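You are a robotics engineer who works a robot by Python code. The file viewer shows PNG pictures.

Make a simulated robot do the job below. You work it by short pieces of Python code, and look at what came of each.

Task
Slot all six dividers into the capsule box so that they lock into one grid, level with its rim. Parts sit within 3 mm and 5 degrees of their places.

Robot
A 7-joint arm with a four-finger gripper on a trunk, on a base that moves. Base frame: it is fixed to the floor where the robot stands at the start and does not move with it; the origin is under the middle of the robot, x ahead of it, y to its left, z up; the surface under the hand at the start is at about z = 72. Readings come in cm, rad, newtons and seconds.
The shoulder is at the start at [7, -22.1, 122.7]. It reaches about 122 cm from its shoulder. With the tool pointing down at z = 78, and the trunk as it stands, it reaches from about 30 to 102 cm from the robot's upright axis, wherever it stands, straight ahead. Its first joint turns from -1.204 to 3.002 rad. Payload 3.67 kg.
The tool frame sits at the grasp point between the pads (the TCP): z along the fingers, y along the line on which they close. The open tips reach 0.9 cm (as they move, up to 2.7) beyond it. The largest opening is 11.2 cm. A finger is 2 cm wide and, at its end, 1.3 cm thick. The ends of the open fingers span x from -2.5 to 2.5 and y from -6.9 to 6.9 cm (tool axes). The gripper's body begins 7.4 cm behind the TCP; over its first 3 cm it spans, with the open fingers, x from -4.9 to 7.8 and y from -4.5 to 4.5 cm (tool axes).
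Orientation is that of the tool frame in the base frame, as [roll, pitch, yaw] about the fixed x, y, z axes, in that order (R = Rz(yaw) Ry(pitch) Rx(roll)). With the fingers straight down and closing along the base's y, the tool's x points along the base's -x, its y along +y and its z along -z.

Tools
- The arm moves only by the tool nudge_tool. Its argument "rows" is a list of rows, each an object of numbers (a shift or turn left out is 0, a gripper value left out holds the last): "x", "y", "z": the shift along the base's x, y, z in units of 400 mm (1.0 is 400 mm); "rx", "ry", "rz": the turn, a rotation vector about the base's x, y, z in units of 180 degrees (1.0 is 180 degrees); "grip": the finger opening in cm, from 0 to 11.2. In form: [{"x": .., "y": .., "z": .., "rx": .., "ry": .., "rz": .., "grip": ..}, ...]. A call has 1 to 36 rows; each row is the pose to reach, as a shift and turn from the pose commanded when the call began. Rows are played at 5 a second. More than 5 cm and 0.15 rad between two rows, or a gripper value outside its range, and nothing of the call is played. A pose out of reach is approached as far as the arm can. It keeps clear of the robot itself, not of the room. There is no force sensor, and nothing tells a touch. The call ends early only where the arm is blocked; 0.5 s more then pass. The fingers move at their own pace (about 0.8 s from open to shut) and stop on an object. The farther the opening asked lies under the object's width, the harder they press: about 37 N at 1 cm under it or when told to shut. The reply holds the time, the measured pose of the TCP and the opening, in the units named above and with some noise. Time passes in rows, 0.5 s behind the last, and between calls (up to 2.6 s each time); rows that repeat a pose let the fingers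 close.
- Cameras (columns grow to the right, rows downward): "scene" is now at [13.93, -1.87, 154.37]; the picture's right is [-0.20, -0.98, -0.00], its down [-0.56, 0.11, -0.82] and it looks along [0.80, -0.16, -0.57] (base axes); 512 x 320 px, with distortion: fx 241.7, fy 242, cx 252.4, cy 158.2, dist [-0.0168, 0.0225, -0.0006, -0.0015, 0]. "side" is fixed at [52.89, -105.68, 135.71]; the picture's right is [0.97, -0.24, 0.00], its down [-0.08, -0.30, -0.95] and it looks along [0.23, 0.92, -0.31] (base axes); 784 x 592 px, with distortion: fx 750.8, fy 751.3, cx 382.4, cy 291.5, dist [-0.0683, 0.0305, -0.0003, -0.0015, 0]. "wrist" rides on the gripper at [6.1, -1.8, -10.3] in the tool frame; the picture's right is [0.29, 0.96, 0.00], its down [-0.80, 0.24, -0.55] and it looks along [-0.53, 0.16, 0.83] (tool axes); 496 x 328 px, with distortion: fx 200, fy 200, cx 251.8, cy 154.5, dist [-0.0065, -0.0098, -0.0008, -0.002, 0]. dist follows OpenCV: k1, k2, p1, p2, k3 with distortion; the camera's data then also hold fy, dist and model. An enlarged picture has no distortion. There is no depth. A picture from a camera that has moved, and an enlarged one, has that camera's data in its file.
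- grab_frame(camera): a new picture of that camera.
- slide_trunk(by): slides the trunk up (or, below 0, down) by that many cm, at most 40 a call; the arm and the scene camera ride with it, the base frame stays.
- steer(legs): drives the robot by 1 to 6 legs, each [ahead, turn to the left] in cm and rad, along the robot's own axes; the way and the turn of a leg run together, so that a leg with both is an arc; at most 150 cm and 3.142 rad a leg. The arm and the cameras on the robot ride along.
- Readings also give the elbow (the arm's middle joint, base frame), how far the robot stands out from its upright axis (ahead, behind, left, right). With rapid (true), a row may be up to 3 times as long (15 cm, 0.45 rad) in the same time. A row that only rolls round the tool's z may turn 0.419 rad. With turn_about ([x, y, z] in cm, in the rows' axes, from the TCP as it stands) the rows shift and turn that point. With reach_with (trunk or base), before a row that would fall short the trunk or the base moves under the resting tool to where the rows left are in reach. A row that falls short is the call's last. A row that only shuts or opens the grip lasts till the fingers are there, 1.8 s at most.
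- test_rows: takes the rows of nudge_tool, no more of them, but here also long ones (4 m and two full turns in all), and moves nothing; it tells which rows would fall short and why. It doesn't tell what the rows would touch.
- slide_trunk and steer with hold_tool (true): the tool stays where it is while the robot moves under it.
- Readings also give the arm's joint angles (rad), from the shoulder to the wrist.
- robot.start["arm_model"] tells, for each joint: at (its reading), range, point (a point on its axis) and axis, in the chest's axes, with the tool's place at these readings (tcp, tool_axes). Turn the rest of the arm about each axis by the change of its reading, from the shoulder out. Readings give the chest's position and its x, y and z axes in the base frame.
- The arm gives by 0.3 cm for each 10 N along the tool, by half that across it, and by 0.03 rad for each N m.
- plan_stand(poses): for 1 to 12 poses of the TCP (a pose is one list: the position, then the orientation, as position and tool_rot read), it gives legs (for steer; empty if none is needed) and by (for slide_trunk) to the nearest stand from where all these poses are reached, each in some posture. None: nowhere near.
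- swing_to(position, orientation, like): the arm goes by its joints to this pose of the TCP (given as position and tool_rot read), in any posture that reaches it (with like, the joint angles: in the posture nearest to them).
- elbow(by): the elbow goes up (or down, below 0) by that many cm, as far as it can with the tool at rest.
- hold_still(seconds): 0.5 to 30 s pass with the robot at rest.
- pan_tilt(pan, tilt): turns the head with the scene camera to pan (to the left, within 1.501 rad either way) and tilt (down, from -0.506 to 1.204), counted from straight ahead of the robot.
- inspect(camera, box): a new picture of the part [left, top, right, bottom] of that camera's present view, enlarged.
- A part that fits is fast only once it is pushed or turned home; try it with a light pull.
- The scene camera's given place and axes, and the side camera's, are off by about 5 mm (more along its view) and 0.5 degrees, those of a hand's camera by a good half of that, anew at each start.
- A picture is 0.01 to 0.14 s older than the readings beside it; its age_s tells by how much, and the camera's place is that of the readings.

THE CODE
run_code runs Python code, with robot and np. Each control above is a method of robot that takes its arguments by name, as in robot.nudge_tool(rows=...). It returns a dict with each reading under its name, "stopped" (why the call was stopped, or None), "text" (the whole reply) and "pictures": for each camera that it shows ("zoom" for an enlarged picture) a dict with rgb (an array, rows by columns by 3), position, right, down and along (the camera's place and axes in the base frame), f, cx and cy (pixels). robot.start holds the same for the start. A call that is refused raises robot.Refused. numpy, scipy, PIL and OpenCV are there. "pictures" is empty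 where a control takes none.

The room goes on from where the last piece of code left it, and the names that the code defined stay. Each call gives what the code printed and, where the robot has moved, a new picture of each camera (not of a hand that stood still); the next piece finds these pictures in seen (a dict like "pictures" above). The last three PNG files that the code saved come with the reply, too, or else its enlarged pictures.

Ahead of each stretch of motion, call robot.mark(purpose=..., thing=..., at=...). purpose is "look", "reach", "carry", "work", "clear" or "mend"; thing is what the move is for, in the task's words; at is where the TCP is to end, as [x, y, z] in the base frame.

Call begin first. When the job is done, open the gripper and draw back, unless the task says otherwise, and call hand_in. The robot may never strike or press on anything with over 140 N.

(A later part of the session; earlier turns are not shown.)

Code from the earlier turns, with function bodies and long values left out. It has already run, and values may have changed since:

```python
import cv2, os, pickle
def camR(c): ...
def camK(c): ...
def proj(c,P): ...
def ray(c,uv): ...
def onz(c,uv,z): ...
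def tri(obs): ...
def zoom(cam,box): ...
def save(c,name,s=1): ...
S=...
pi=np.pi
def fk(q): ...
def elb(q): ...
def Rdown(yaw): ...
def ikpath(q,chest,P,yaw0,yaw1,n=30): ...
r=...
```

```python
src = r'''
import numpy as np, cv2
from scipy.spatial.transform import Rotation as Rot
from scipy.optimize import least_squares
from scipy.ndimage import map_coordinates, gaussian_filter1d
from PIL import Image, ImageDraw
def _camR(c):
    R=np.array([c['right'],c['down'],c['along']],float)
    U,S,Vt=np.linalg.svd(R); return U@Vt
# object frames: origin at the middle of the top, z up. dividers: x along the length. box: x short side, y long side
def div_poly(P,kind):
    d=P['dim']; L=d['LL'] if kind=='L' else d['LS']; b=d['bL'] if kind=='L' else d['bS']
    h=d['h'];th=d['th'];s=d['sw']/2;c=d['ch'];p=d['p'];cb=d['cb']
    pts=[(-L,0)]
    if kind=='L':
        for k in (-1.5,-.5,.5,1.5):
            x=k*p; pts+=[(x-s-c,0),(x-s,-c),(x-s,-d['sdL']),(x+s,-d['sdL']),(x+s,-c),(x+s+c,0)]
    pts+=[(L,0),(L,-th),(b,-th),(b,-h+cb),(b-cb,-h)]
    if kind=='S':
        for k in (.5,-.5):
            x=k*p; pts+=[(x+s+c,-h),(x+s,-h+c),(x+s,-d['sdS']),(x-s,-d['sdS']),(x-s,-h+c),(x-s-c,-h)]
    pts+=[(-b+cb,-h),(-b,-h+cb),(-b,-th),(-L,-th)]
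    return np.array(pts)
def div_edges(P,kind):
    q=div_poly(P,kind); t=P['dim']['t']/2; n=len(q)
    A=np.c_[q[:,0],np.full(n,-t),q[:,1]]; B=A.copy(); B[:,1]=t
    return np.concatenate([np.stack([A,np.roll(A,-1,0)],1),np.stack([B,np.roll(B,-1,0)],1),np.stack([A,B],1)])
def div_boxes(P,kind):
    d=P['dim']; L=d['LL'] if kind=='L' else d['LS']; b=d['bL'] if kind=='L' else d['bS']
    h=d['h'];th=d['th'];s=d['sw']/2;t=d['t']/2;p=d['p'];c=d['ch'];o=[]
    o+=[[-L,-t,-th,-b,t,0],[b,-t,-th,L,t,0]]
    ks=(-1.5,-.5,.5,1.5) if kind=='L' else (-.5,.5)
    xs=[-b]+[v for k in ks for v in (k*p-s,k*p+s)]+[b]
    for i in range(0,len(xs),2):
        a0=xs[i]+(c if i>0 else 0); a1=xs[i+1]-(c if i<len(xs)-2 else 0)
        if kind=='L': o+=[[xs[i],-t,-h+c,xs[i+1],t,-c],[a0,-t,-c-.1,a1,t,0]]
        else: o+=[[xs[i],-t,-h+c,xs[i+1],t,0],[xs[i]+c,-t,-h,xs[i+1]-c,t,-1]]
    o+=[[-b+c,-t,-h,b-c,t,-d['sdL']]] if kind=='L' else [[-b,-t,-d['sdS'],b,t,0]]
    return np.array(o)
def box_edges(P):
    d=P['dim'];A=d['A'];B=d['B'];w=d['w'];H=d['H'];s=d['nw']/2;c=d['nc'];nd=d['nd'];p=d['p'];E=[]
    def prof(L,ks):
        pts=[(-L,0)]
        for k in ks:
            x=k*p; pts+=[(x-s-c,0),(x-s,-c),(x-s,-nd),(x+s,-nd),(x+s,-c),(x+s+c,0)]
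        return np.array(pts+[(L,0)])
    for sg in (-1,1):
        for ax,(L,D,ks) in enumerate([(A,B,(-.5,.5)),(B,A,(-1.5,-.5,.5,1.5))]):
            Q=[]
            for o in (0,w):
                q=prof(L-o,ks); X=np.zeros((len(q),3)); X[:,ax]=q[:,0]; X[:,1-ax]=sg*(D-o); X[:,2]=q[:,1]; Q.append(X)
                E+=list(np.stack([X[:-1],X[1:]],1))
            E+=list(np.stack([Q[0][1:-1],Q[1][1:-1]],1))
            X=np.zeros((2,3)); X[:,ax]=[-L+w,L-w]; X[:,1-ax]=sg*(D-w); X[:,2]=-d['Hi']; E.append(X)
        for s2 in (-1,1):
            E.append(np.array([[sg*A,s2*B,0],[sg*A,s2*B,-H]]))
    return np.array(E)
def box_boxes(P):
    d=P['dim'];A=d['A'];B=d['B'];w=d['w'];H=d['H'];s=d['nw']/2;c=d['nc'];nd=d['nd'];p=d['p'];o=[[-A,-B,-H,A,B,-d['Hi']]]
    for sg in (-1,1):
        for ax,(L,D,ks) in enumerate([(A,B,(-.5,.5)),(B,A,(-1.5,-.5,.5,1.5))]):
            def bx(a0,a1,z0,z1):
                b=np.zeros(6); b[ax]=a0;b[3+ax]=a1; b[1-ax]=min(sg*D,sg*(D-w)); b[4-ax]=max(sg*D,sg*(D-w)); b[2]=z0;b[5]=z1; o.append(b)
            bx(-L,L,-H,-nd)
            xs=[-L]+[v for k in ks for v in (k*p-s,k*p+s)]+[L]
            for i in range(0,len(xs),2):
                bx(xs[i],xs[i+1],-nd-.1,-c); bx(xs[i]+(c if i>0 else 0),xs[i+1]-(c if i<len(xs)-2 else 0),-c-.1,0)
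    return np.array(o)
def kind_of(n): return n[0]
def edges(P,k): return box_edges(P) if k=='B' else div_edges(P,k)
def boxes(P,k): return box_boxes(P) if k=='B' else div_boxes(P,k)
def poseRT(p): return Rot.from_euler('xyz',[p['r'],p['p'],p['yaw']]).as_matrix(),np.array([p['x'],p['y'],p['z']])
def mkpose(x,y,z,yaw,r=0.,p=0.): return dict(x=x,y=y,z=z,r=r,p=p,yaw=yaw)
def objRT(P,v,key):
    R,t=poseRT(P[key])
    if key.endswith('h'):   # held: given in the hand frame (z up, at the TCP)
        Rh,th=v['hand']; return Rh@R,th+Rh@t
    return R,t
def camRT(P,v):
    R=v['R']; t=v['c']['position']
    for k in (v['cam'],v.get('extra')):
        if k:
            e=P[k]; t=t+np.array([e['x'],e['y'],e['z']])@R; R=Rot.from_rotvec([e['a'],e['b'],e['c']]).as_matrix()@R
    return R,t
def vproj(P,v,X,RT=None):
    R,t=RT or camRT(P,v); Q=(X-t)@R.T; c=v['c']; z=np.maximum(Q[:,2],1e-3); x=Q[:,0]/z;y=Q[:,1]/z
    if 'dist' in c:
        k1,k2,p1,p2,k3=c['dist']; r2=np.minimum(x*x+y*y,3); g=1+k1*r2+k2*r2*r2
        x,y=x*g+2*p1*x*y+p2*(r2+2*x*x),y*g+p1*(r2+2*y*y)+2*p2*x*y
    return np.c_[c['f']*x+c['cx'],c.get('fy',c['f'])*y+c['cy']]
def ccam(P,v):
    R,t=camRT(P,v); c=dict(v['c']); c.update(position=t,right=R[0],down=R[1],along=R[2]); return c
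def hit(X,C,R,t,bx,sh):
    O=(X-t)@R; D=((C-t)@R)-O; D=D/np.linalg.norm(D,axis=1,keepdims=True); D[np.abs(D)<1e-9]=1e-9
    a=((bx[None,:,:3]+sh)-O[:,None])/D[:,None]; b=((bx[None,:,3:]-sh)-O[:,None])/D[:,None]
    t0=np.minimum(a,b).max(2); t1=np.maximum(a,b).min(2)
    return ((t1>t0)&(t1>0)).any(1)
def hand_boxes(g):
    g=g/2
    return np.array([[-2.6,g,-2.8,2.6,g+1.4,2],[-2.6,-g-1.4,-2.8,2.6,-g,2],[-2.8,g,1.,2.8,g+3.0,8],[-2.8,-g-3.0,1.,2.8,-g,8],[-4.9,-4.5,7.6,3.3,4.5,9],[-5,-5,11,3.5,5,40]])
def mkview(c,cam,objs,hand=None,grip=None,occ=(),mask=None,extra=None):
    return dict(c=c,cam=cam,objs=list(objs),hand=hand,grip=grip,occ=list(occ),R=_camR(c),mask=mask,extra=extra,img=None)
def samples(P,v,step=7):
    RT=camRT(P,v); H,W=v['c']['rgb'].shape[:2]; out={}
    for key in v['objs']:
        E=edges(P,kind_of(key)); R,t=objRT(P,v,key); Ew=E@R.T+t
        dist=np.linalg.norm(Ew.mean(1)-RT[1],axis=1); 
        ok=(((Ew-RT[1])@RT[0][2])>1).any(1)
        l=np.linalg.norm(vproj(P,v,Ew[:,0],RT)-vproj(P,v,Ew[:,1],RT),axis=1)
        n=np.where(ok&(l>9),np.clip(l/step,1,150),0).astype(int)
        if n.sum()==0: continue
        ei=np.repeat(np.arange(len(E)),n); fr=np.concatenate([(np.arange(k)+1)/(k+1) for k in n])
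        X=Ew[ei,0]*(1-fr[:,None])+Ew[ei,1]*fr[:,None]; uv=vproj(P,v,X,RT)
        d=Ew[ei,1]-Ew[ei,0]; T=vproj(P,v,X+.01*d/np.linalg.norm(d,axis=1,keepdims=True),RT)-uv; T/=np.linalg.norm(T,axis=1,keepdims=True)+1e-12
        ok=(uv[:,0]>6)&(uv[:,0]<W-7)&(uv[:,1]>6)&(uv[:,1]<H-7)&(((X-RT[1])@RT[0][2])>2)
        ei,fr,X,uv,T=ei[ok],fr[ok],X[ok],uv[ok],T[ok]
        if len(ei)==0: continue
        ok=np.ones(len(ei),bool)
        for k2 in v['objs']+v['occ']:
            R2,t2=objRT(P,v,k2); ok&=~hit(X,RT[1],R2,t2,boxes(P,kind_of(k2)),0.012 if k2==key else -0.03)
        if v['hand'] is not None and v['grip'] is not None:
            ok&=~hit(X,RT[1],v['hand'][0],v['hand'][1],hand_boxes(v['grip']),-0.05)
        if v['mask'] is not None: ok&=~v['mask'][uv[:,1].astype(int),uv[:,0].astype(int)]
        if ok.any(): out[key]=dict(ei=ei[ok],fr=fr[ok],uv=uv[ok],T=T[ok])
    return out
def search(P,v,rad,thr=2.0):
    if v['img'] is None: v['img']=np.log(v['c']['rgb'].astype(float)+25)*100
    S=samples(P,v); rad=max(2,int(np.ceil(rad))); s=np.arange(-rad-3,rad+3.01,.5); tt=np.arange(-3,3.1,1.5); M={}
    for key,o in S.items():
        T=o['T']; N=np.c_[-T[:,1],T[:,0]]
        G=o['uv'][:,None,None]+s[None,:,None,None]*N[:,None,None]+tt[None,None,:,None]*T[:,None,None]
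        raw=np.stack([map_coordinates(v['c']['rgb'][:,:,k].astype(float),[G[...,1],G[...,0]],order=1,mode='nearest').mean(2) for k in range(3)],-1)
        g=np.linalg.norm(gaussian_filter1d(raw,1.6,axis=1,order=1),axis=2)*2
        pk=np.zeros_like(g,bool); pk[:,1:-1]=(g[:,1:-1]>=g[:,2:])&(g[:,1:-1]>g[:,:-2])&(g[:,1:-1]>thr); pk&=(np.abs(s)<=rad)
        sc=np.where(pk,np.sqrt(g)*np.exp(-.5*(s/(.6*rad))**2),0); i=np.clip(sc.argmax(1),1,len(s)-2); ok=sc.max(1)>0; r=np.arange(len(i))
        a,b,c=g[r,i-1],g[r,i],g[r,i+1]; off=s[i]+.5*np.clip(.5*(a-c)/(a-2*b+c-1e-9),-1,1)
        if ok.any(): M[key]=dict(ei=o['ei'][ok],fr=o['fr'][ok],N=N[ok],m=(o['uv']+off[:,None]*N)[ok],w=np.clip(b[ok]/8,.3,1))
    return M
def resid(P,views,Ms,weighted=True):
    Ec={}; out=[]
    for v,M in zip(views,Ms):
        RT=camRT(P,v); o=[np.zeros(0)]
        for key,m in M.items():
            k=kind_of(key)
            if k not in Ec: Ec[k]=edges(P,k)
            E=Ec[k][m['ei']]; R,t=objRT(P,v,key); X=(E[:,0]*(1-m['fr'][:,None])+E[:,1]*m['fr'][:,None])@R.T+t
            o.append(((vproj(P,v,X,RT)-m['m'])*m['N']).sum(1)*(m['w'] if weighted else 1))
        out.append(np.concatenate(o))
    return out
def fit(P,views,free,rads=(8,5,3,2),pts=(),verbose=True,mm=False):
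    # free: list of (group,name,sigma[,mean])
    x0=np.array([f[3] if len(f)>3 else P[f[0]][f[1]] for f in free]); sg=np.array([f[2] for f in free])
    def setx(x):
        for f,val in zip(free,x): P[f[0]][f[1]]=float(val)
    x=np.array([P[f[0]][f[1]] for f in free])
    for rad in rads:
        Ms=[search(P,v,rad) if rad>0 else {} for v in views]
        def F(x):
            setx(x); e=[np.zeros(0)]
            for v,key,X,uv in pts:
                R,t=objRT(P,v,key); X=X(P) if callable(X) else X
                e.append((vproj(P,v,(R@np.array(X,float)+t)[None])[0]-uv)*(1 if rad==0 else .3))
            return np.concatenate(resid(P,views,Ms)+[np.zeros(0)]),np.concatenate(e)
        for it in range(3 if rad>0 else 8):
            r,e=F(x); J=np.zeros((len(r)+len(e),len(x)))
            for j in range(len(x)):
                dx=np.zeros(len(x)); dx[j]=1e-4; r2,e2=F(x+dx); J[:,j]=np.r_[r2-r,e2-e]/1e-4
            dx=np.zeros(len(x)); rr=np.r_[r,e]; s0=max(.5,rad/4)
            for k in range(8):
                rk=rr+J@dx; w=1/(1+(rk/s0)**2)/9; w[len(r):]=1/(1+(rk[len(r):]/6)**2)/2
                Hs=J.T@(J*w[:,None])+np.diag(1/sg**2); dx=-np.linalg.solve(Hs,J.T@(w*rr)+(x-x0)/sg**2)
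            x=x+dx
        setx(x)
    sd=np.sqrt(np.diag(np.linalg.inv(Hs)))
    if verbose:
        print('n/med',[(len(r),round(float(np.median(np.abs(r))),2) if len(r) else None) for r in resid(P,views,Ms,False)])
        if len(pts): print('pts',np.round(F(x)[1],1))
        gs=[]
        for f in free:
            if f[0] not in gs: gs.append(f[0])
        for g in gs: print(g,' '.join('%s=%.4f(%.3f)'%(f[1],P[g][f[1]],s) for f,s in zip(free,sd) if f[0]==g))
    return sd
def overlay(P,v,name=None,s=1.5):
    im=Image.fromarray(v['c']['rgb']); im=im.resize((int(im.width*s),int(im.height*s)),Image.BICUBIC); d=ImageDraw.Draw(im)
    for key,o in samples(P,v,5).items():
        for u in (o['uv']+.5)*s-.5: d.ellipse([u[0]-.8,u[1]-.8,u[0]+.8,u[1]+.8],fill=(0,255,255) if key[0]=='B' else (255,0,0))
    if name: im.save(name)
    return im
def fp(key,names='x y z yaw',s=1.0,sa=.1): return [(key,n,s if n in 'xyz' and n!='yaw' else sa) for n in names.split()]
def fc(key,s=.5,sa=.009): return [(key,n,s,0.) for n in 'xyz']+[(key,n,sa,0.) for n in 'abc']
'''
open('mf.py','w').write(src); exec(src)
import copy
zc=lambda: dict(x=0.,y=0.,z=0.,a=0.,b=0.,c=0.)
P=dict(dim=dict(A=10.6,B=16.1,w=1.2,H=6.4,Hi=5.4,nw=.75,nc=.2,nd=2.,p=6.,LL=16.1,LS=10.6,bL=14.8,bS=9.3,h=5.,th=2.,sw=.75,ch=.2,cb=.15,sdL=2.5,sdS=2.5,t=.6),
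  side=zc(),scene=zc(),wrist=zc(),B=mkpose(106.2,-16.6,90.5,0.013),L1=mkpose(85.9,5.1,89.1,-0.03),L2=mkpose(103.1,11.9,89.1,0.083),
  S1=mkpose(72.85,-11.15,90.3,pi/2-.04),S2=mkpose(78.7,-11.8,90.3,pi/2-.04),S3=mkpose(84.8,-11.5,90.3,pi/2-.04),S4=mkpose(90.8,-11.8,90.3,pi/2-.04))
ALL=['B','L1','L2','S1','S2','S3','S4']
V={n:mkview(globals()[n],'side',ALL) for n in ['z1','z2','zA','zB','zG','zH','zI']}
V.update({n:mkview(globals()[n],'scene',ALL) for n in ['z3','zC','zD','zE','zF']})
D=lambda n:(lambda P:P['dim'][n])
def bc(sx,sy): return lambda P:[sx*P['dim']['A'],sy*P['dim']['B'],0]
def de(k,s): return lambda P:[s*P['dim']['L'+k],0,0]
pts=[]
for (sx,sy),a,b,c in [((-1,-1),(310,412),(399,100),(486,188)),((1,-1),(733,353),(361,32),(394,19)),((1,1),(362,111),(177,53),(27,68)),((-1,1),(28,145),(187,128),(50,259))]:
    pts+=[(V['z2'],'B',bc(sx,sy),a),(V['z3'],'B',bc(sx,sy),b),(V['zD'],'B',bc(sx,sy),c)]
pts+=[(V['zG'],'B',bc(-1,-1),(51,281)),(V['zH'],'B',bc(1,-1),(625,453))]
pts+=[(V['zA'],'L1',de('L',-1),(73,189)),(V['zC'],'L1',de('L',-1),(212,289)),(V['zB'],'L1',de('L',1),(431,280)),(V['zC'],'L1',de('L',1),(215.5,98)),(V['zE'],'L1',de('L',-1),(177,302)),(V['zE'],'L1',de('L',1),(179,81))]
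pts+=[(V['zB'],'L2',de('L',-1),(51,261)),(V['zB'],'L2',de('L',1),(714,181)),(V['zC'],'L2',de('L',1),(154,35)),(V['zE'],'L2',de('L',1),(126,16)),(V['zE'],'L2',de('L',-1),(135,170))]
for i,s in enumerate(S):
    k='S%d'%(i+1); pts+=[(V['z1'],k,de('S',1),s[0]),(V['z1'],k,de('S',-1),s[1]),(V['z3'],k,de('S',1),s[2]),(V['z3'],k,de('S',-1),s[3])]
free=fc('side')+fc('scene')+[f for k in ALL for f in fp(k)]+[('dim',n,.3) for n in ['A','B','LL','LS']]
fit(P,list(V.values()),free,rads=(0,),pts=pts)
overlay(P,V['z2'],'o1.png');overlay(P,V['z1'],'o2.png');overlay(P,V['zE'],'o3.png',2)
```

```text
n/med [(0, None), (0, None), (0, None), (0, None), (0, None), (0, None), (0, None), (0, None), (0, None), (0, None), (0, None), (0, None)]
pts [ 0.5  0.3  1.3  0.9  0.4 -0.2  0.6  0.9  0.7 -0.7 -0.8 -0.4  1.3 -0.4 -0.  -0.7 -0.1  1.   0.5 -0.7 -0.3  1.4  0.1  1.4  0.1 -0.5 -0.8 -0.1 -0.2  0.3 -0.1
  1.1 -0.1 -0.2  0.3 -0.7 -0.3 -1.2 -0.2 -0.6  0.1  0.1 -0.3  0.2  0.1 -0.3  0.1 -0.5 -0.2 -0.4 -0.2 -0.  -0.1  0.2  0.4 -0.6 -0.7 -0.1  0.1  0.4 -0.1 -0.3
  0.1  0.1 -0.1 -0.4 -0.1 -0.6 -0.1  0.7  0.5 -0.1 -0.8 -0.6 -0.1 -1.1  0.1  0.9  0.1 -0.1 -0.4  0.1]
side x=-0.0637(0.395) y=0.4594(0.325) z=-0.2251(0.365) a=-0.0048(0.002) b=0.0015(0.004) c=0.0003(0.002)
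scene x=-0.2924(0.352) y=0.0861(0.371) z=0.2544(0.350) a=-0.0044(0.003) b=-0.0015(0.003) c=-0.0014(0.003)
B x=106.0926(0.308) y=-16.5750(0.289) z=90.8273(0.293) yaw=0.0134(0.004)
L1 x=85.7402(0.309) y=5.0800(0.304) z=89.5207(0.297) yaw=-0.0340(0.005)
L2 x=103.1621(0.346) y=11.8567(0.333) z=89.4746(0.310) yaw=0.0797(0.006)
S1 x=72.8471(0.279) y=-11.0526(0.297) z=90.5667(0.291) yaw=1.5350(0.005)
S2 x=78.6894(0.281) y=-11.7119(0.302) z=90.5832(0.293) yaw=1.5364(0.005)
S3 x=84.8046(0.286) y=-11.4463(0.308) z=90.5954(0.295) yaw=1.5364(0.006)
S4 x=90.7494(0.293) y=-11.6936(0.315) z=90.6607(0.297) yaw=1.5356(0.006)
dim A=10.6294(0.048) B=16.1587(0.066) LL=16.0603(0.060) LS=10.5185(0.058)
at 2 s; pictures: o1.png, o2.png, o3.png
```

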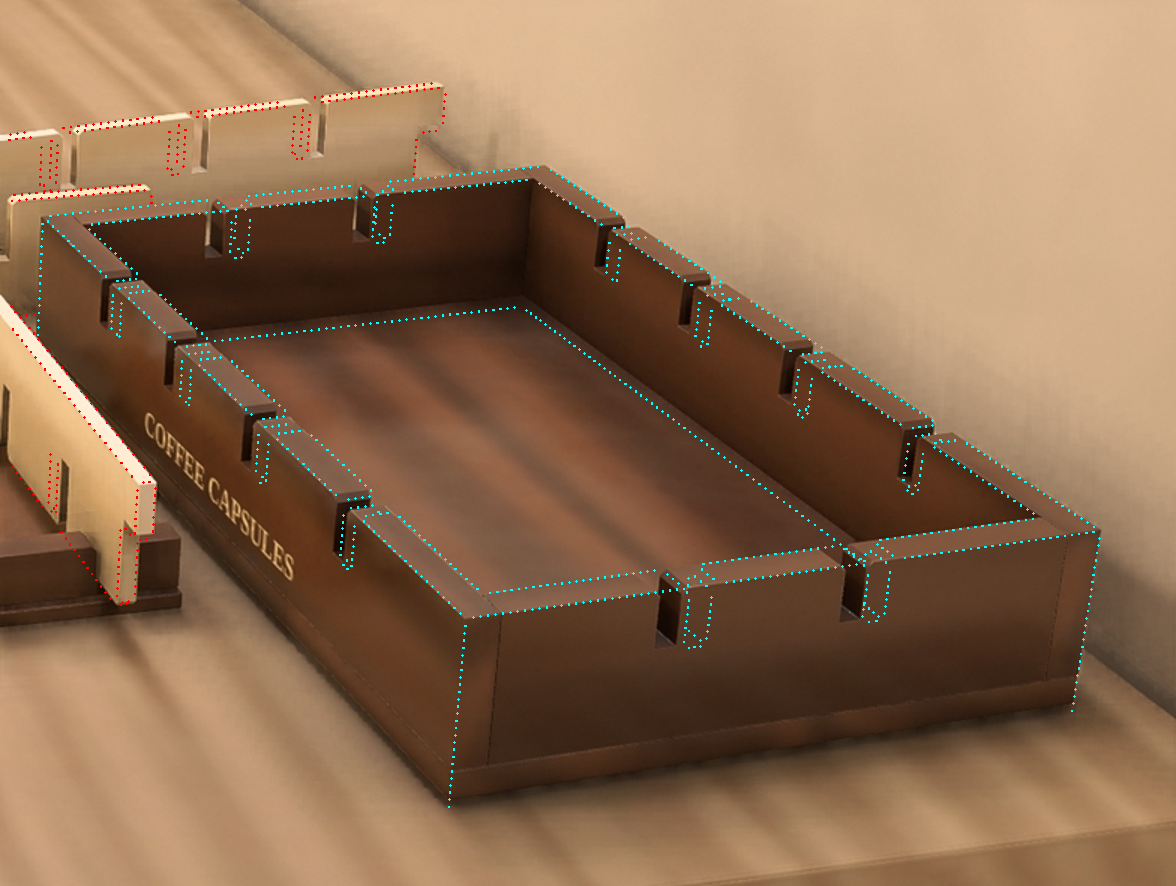

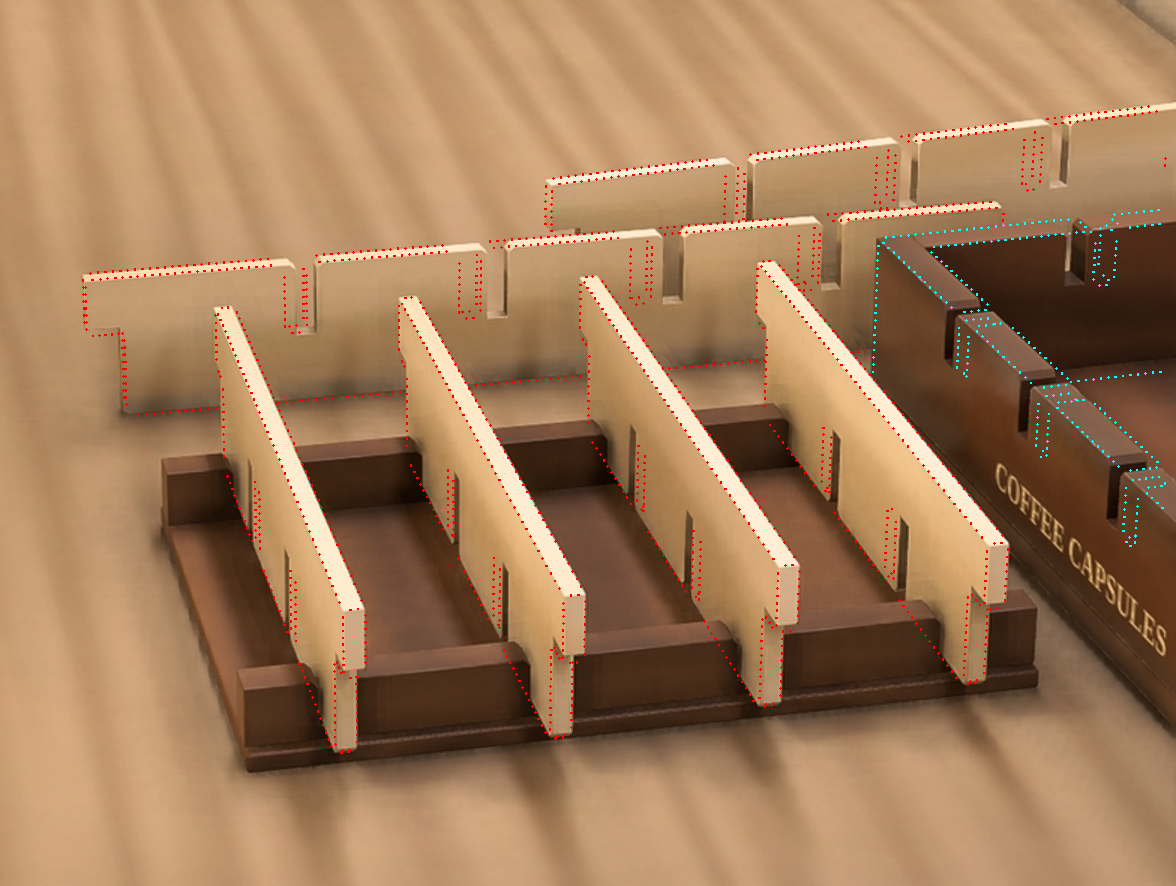

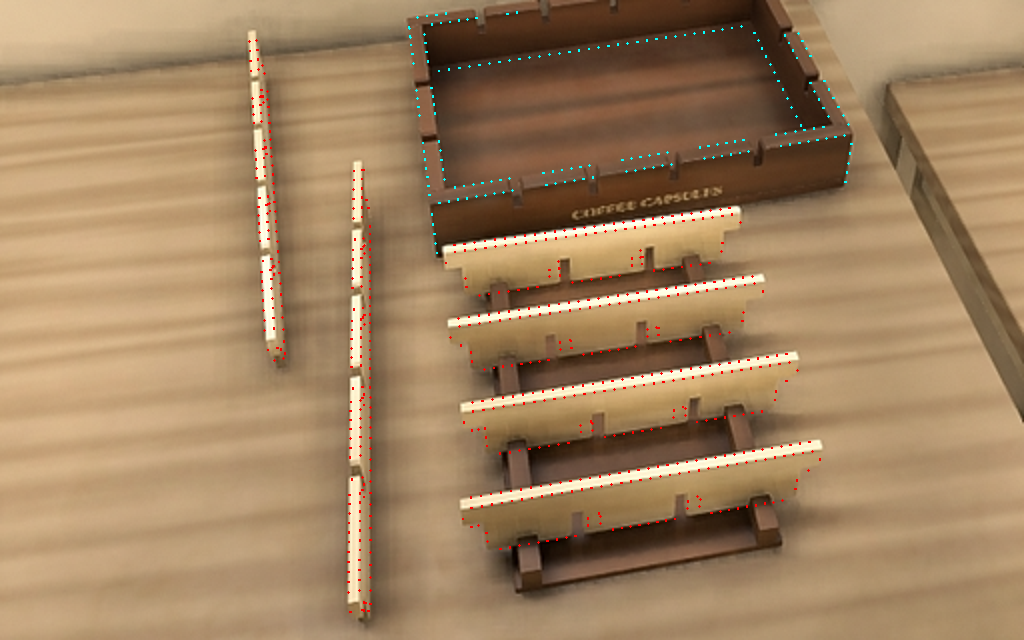

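```python
src=src.replace("""        for k in (-1.5,-.5,.5,1.5):
            x=k*p; pts+=[(x-s-c,0),(x-s,-c),(x-s,-d['sdL'])""","""        for x in VV(d):
            pts+=[(x-s-c,0),(x-s,-c),(x-s,-d['sdL'])""")
src=src.replace("""        for k in (.5,-.5):
            x=k*p; pts+=""","""        for x in UU(d)[::-1]:
            pts+=""")
src=src.replace("ks=(-1.5,-.5,.5,1.5) if kind=='L' else (-.5,.5)","ks=VV(d) if kind=='L' else UU(d)")
src=src.replace("(A,B,(-.5,.5)),(B,A,(-1.5,-.5,.5,1.5))","(A,B,UU(d)),(B,A,VV(d))")
src=src.replace("k*p","k")
src+="\ndef UU(d): return [d['u0'],d['u1']]\ndef VV(d): return [d['v0'],d['v1'],d['v2'],d['v3']]\n"
open('mf.py','w').write(src); exec(src)
# first guesses of the notch places
cg=ccam(P,V['zG']); Rb,tb=poseRT(P['B'])
def on_plane(c,uv,R,t,ax,val):
    O=(c['position']-t)@R; d=ray(c,uv)@R; return O+d*((val-O[ax])/d[:,ax])[:,None]
print(on_plane(cg,[(311,323),(340,319),(566,286),(594,283),(31,490),(29,528)],Rb,tb,1,-P['dim']['B']))
print(on_plane(ccam(P,V['zH']),[(47,171),(62,182),(184,267),(200,279),(347,379),(366,392)],Rb,tb,0,P['dim']['A']-1.2))
print(on_plane(ccam(P,V['z2']),[(400,178),(456,216),(522,262),(603,318)],Rb,tb,0,P['dim']['A']-1.2))
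print(on_plane(ccam(P,V['z1']),[(204,222),(332,211),(448,201),(554,192)],*poseRT(P['L1']),1,-.3))
print(on_plane(ccam(P,V['zB']),[(353,281),(479,266),(593,251)],*poseRT(P['L2']),1,-.3))
```

```text
[[ -4.329 -16.159  -1.893]
 [ -3.633 -16.159  -1.896]
 [  1.88  -16.159  -1.879]
 [  2.577 -16.159  -1.904]
 [-10.655 -16.159  -4.963]
 [-10.621 -16.159  -5.888]]
[[ 9.429  4.482 -1.778]
 [ 9.429  3.77  -1.794]
 [ 9.429 -1.715 -1.802]
 [ 9.429 -2.403 -1.825]
 [ 9.429 -8.326 -1.774]
 [ 9.429 -9.049 -1.77 ]]
[[ 9.429  9.805 -1.648]
 [ 9.429  4.139 -1.607]
 [ 9.429 -1.95  -1.626]
 [ 9.429 -8.656 -1.624]]
[[-8.652 -0.3   -2.546]
 [-2.007 -0.3   -2.53 ]
 [ 4.139 -0.3   -2.513]
 [ 9.862 -0.3   -2.505]]
[[-2.026 -0.3   -2.514]
 [ 4.144 -0.3   -2.559]
 [ 9.873 -0.3   -2.532]]
at 2 s; pictures: none, as the robot has not moved
```

```python
P['dim'].update(u0=-3.98,u1=2.23,v0=-8.67,v1=-2.03,v2=4.14,v3=9.85,nd=1.85,th=1.85,nw=.7,sw=.7,H=5.9,Hi=5.0,h=4.95,t=.55)
for k in ('S1','S3'): P[k]['yaw']-=pi
free=fc('side')+fc('scene')+[f for k in ALL for f in fp(k)]+[f for k in ALL[3:] for f in fp(k,'r',sa=.03)]+[('dim',n,.3) for n in P['dim'] if n!='p']
fit(P,list(V.values()),free,rads=(6,4,3,2,2))
overlay(P,V['zG'],'o1.png');overlay(P,V['z1'],'o2.png');overlay(P,V['zB'],'o3.png')
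```

```text
n/med [(1290, 0.14), (918, 0.17), (958, 0.15), (1205, 0.19), (454, 0.27), (580, 0.21), (840, 0.13), (569, 0.12), (720, 0.12), (577, 0.13), (563, 0.15), (602, 0.09)]
side x=-0.0356(0.293) y=0.2029(0.268) z=-0.2618(0.279) a=-0.0041(0.001) b=0.0017(0.002) c=-0.0002(0.001)
scene x=-0.3163(0.280) y=0.1060(0.281) z=0.1902(0.273) a=-0.0053(0.001) b=-0.0022(0.001) c=-0.0014(0.002)
B x=106.0639(0.266) y=-16.5583(0.263) z=91.0186(0.264) yaw=0.0147(0.002)
L1 x=85.6881(0.269) y=5.0883(0.266) z=89.6731(0.265) yaw=-0.0326(0.002)
L2 x=103.1052(0.276) y=11.8361(0.271) z=89.6648(0.266) yaw=0.0837(0.002)
S1 x=72.8046(0.262) y=-11.0630(0.264) z=90.7672(0.264) yaw=-1.6040(0.002) r=-0.0006(0.002)
S2 x=78.6866(0.262) y=-11.7083(0.265) z=90.7775(0.264) yaw=1.5376(0.002) r=0.0002(0.002)
S3 x=84.7837(0.263) y=-11.4509(0.266) z=90.7674(0.265) yaw=-1.6041(0.002) r=-0.0003(0.003)
S4 x=90.7690(0.264) y=-11.6780(0.265) z=90.7836(0.265) yaw=1.5374(0.002) r=0.0013(0.005)
dim A=10.6753(0.015) B=16.1636(0.026) w=1.1777(0.009) H=5.9000(0.300) Hi=4.9572(0.013) nw=0.7168(0.012) nc=0.1925(0.009) nd=1.8744(0.014) LL=16.0472(0.029) LS=10.5508(0.029) bL=14.8526(0.032) bS=9.4064(0.028) h=4.9041(0.012) th=1.7439(0.018) sw=0.7172(0.016) ch=0.1625(0.048) cb=0.1620(0.031) sdL=2.5605(0.024) sdS=2.3625(0.038) t=0.5848(0.005) u0=-3.9856(0.012) u1=2.2109(0.012) v0=-8.5937(0.020) v1=-1.9979(0.017) v2=4.1938(0.019) v3=9.8851(0.025)
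at 2 s; pictures: o1.png, o2.png, o3.png
```

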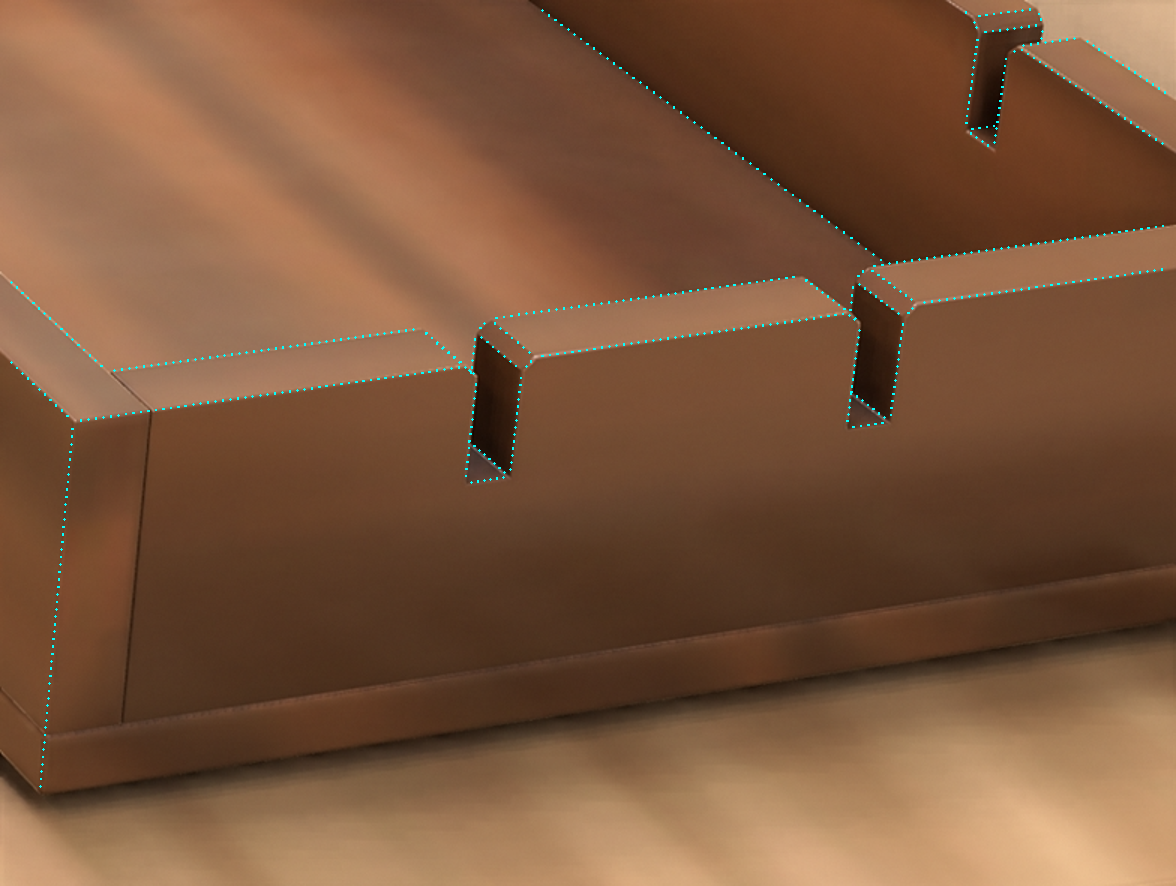

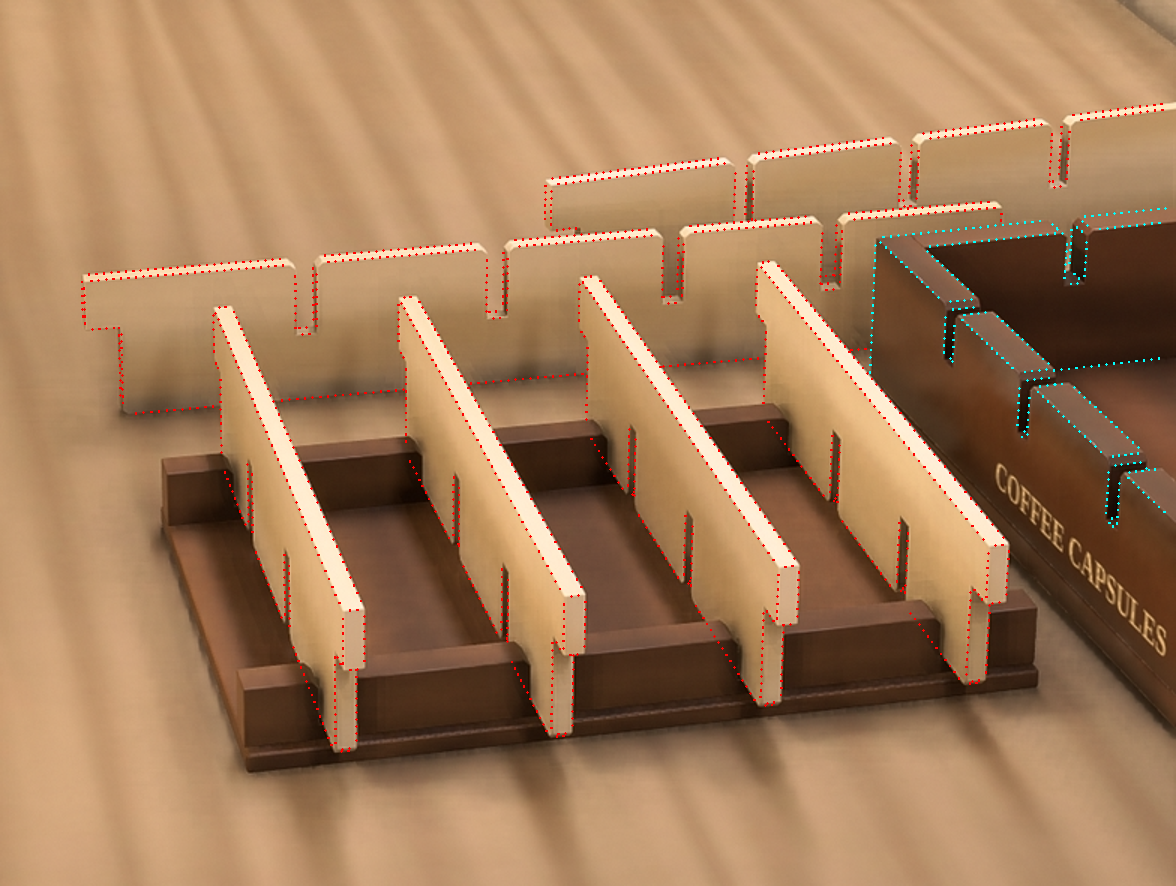

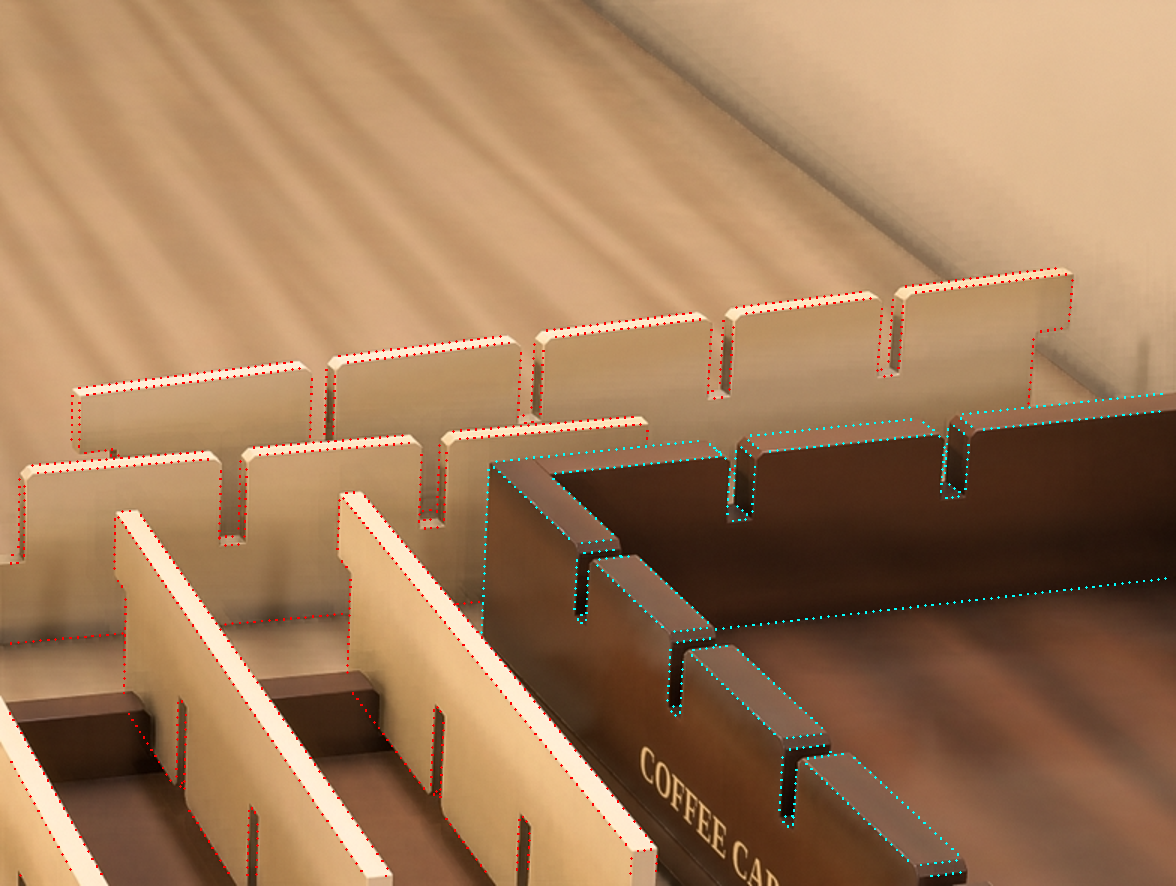

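```python
R_ct=np.array([[0.2869,0.958,0.0],[-0.7979,0.2389,-0.5535],[-0.5302,0.1588,0.8328]]); U_,_,V_=np.linalg.svd(R_ct); R_ct=U_@V_   # camera axes in tool frame
t_ct=np.array([6.06,-1.82,-10.26])
F_=np.diag([-1.,1,-1])   # hand frame: tool frame turned so that z is up
READ=[]
def hand_from(c):
    Rt=camR(c).T@R_ct; return Rt@F_, c['position']-Rt@t_ct
def logread(r,c):
    Rt=Rot.from_euler('xyz',r['tool_rot']).as_matrix()
    READ.append(np.r_[(c['position']-np.array(r['position']))@Rt, Rot.from_matrix(Rt.T@camR(c).T@R_ct).as_rotvec()])
logread(robot.start,robot.start['pictures']['wrist'])
logread(dict(position=[73.0,-54.81,112.26],tool_rot=[3.138,-0.001,3.139]),seen['wrist'] if 'wrist' in seen else robot.grab_frame(camera='wrist')['pictures']['wrist'])
print(np.array(READ))
w0a=zoom('wrist',[340,90,496,275])
w0b=zoom('wrist',[20,55,220,190])
w0c=zoom('wrist',[280,115,460,245])
H0=hand_from(w0a); print(H0)
```

```text
[[  6.017  -1.803 -10.179   0.002   0.001  -0.002]
 [  5.996  -1.808 -10.311   0.002  -0.     -0.004]]
(array([[ 1.   , -0.001,  0.001],
       [ 0.001,  1.   , -0.002],
       [-0.001,  0.002,  1.   ]]), array([ 73.059, -54.796, 112.308]))
at 2 s; pictures: 029_zoom.png, 030_zoom.png, 031_zoom.png
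```

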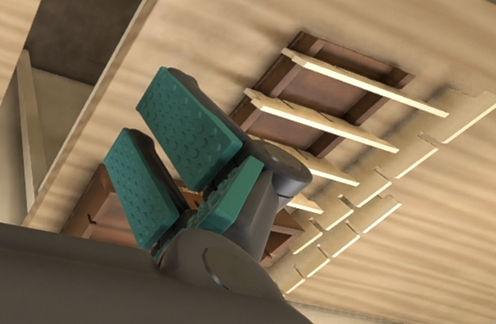

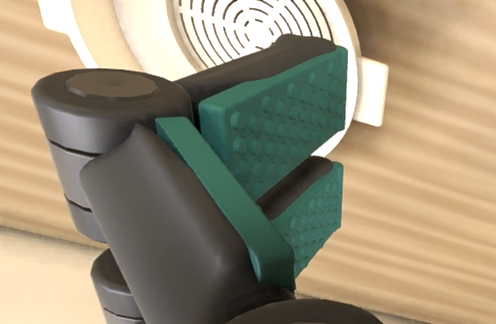

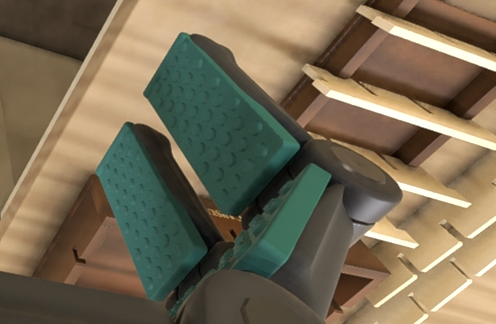

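```python
t_ct=np.array([6.03,-1.81,-10.25])
H0=hand_from(w0a)
print(on_plane(w0c,[(181,33),(144,92),(126,122),(96,171)],*H0,2,-0.9))
print(on_plane(w0b,[(347,50),(345,128),(342,165),(341,226)],*H0,2,-0.9))
print(on_plane(w0c,[(181,33),(144,92),(126,122),(96,171),(289,149),(228,214)],*H0,1,5.6))
print(on_plane(w0b,[(347,50),(345,128),(342,165),(341,226),(222,113)],*H0,1,-5.6))
save(w0b,'o1.png',2.5); save(w0c,'o2.png',2.5)
```

```text
[[-2.484  5.311 -0.9  ]
 [-0.613  5.297 -0.9  ]
 [ 0.453  5.311 -0.9  ]
 [ 2.409  5.32  -0.9  ]]
[[-2.447 -5.847 -0.9  ]
 [-0.543 -5.82  -0.9  ]
 [ 0.51  -5.856 -0.9  ]
 [ 2.452 -5.818 -0.9  ]]
[[-2.34   5.6   -1.353]
 [-0.382  5.6   -1.375]
 [ 0.715  5.6   -1.352]
 [ 2.74   5.6   -1.337]
 [-2.408  5.6    3.507]
 [-0.589  5.6    3.446]]
[[-2.666 -5.6   -0.218]
 [-0.844 -5.6   -0.289]
 [ 0.096 -5.6   -0.194]
 [ 1.991 -5.6   -0.294]
 [-2.757 -5.6    4.123]]
at 2 s; pictures: o1.png, o2.png
```

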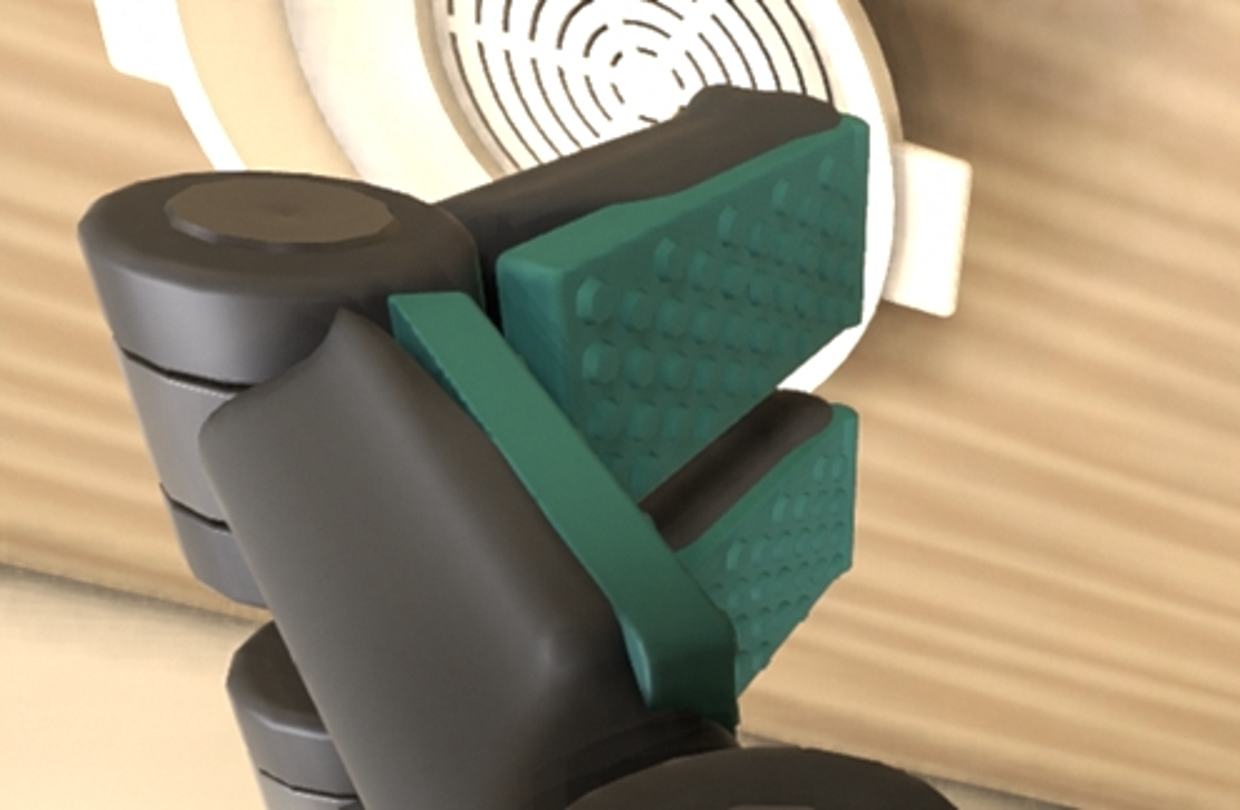

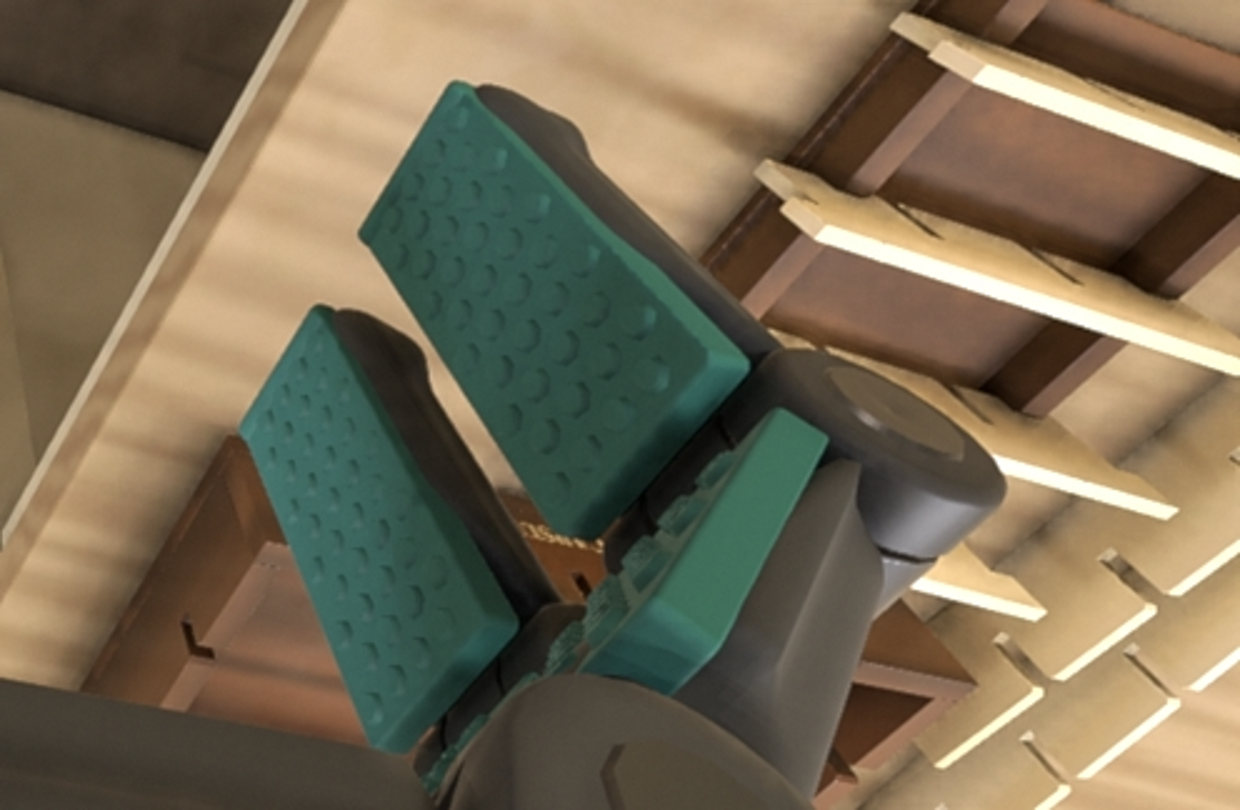

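```python
from scipy.interpolate import CubicSpline
Rz=lambda a: Rot.from_rotvec([0,0,a]).as_matrix()
def hand_now():
    return hand_from(robot.grab_frame(camera='wrist')['pictures']['wrist'])
def mkrows(dps,dRs,grips):
    rows=[]
    for dp,dr,g in zip(dps,dRs,grips):
        d=dict(x=float(dp[0]/40),y=float(dp[1]/40),z=float(dp[2]/40),rx=float(dr[0]/pi),ry=float(dr[1]/pi),rz=float(dr[2]/pi))
        if g is not None: d['grip']=float(g)
        rows.append(d)
    return rows
def ease(n,k=3):
    v=np.array([min(1,(i+.6)/k,(n-1-i+.5)/k) for i in range(n)]); return np.cumsum(v)/v.sum()
def path(way,vmax=4.3,wmax=.135,g0=None,g1=None,gspan=(0,1),smooth=2.0,k=3):
    """way: list of (dp, yaw turn) from the present pose; corners are rounded. returns rows"""
    W=np.array([np.zeros(6)]+[np.r_[p,(r if np.ndim(r) else [0,0,r])] for p,r in way],float)
    d=np.diff(W,axis=0); L=np.maximum(np.linalg.norm(d[:,:3],axis=1)/vmax,np.linalg.norm(d[:,3:],axis=1)/wmax); s=np.r_[0,np.cumsum(L)]
    ss=np.linspace(0,s[-1],400); X=np.stack([np.interp(ss,s,W[:,j]) for j in range(6)],1)
    if len(way)>1 and smooth>0:
        m=max(1,int(smooth/vmax/ss[1])); Xp=np.r_[2*X[0]-X[m:0:-1],X,2*X[-1]-X[-2:-m-2:-1]]
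        X=np.stack([np.convolve(Xp[:,j],np.ones(2*m+1)/(2*m+1),'valid') for j in range(6)],1)
    n=max(1,int(np.ceil(s[-1])))
    while np.diff(np.r_[0,ease(n,k)]).max()*s[-1]>1.0: n+=1
    u=ease(n,k); Y=np.stack([np.interp(u*s[-1],ss,X[:,j]) for j in range(6)],1)
    G=[None]*n if g1 is None else [g0+(g1-g0)*np.clip((a-gspan[0])/(gspan[1]-gspan[0]),0,1) for a in u]
    return mkrows(Y[:,:3],Y[:,3:],G)
def run(rows,**kw):
    global LAST,HN
    r=robot.nudge_tool(rows=rows,**kw); LAST=r
    c=robot.grab_frame(camera='wrist')['pictures']['wrist']; logread(r,c); HN=hand_from(c)
    print('rows',len(rows),'stopped',r['stopped'],'t',r['time_s'],'read',r['position'],'w',r['gripper_width'],'q',r['joint angles'])
    print('  hand',HN[1],Rot.from_matrix(HN[0]).as_euler('xyz').round(4).tolist(),'chest',r['chest position'])
    return r
def drot(Rt,R0): return Rot.from_matrix(Rt@R0.T).as_rotvec()
HN=hand_now()
R1,t1=poseRT(P['L1']); tgt=t1+R1@np.array([1.1,0,6.8]); dr=drot(R1,HN[0]); dp=tgt-HN[1]
rows=path([(dp*np.array([.8,.85,.6]),dr*.85),(dp,dr)],g0=11.2,g1=3.0,gspan=(0,.7),smooth=6)
print(tgt,robot.test_rows(rows=rows)['text'])
robot.mark(purpose='reach',thing='first long divider',at=tgt.tolist())
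r=run(rows)
```

```text
[86.788  5.052 96.473] every row is in reach
rows 18 stopped None t 6.1 read [86.74, 5.15, 96.52] w 2.97 q [2.461, -0.248, 0.389, 1.95, -0.147, -0.483, 0.623]
  hand [86.83   5.226 96.544] [-0.0067, -0.0009, -0.037] chest [23.97, -0.01, 122.71]
at 6 s; pictures: scene, wrist, side
```

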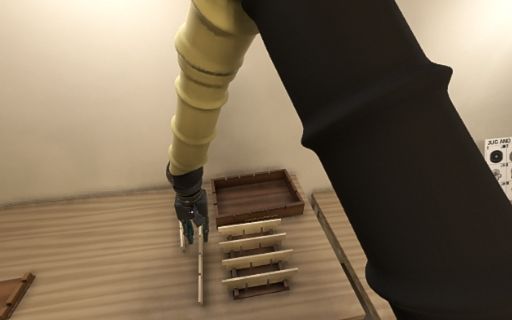

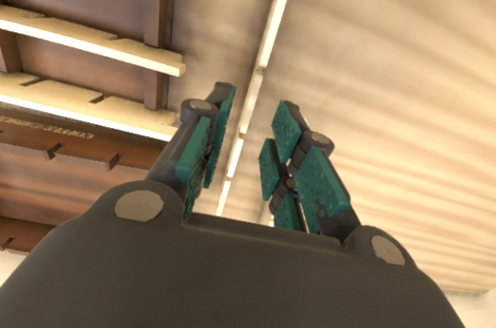

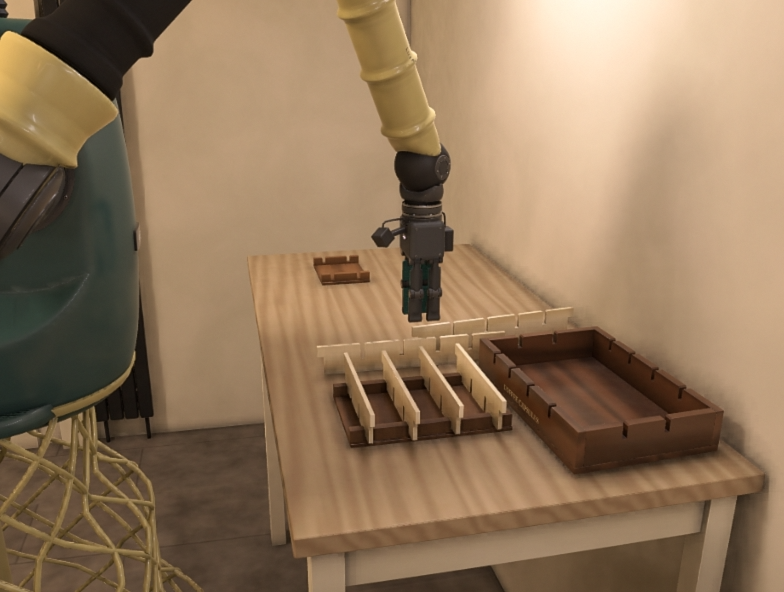

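```python
w1a=zoom('wrist',[170,0,380,140]); w1b=zoom('wrist',[170,80,380,220]); w1c=zoom('wrist',[0,0,200,132]); w1d=zoom('wrist',[0,100,200,232])
s1a=zoom('side',[355,255,485,353]); c1a=zoom('scene',[150,190,235,245])
H1=hand_from(w1a); print(H1[1])
save(w1b,'o1.png',2.2); save(s1a,'o2.png'); save(w1c,'o3.png',2)
```

```text
[86.83   5.226 96.544]
at 6 s; pictures: o1.png, o2.png, o3.png
```

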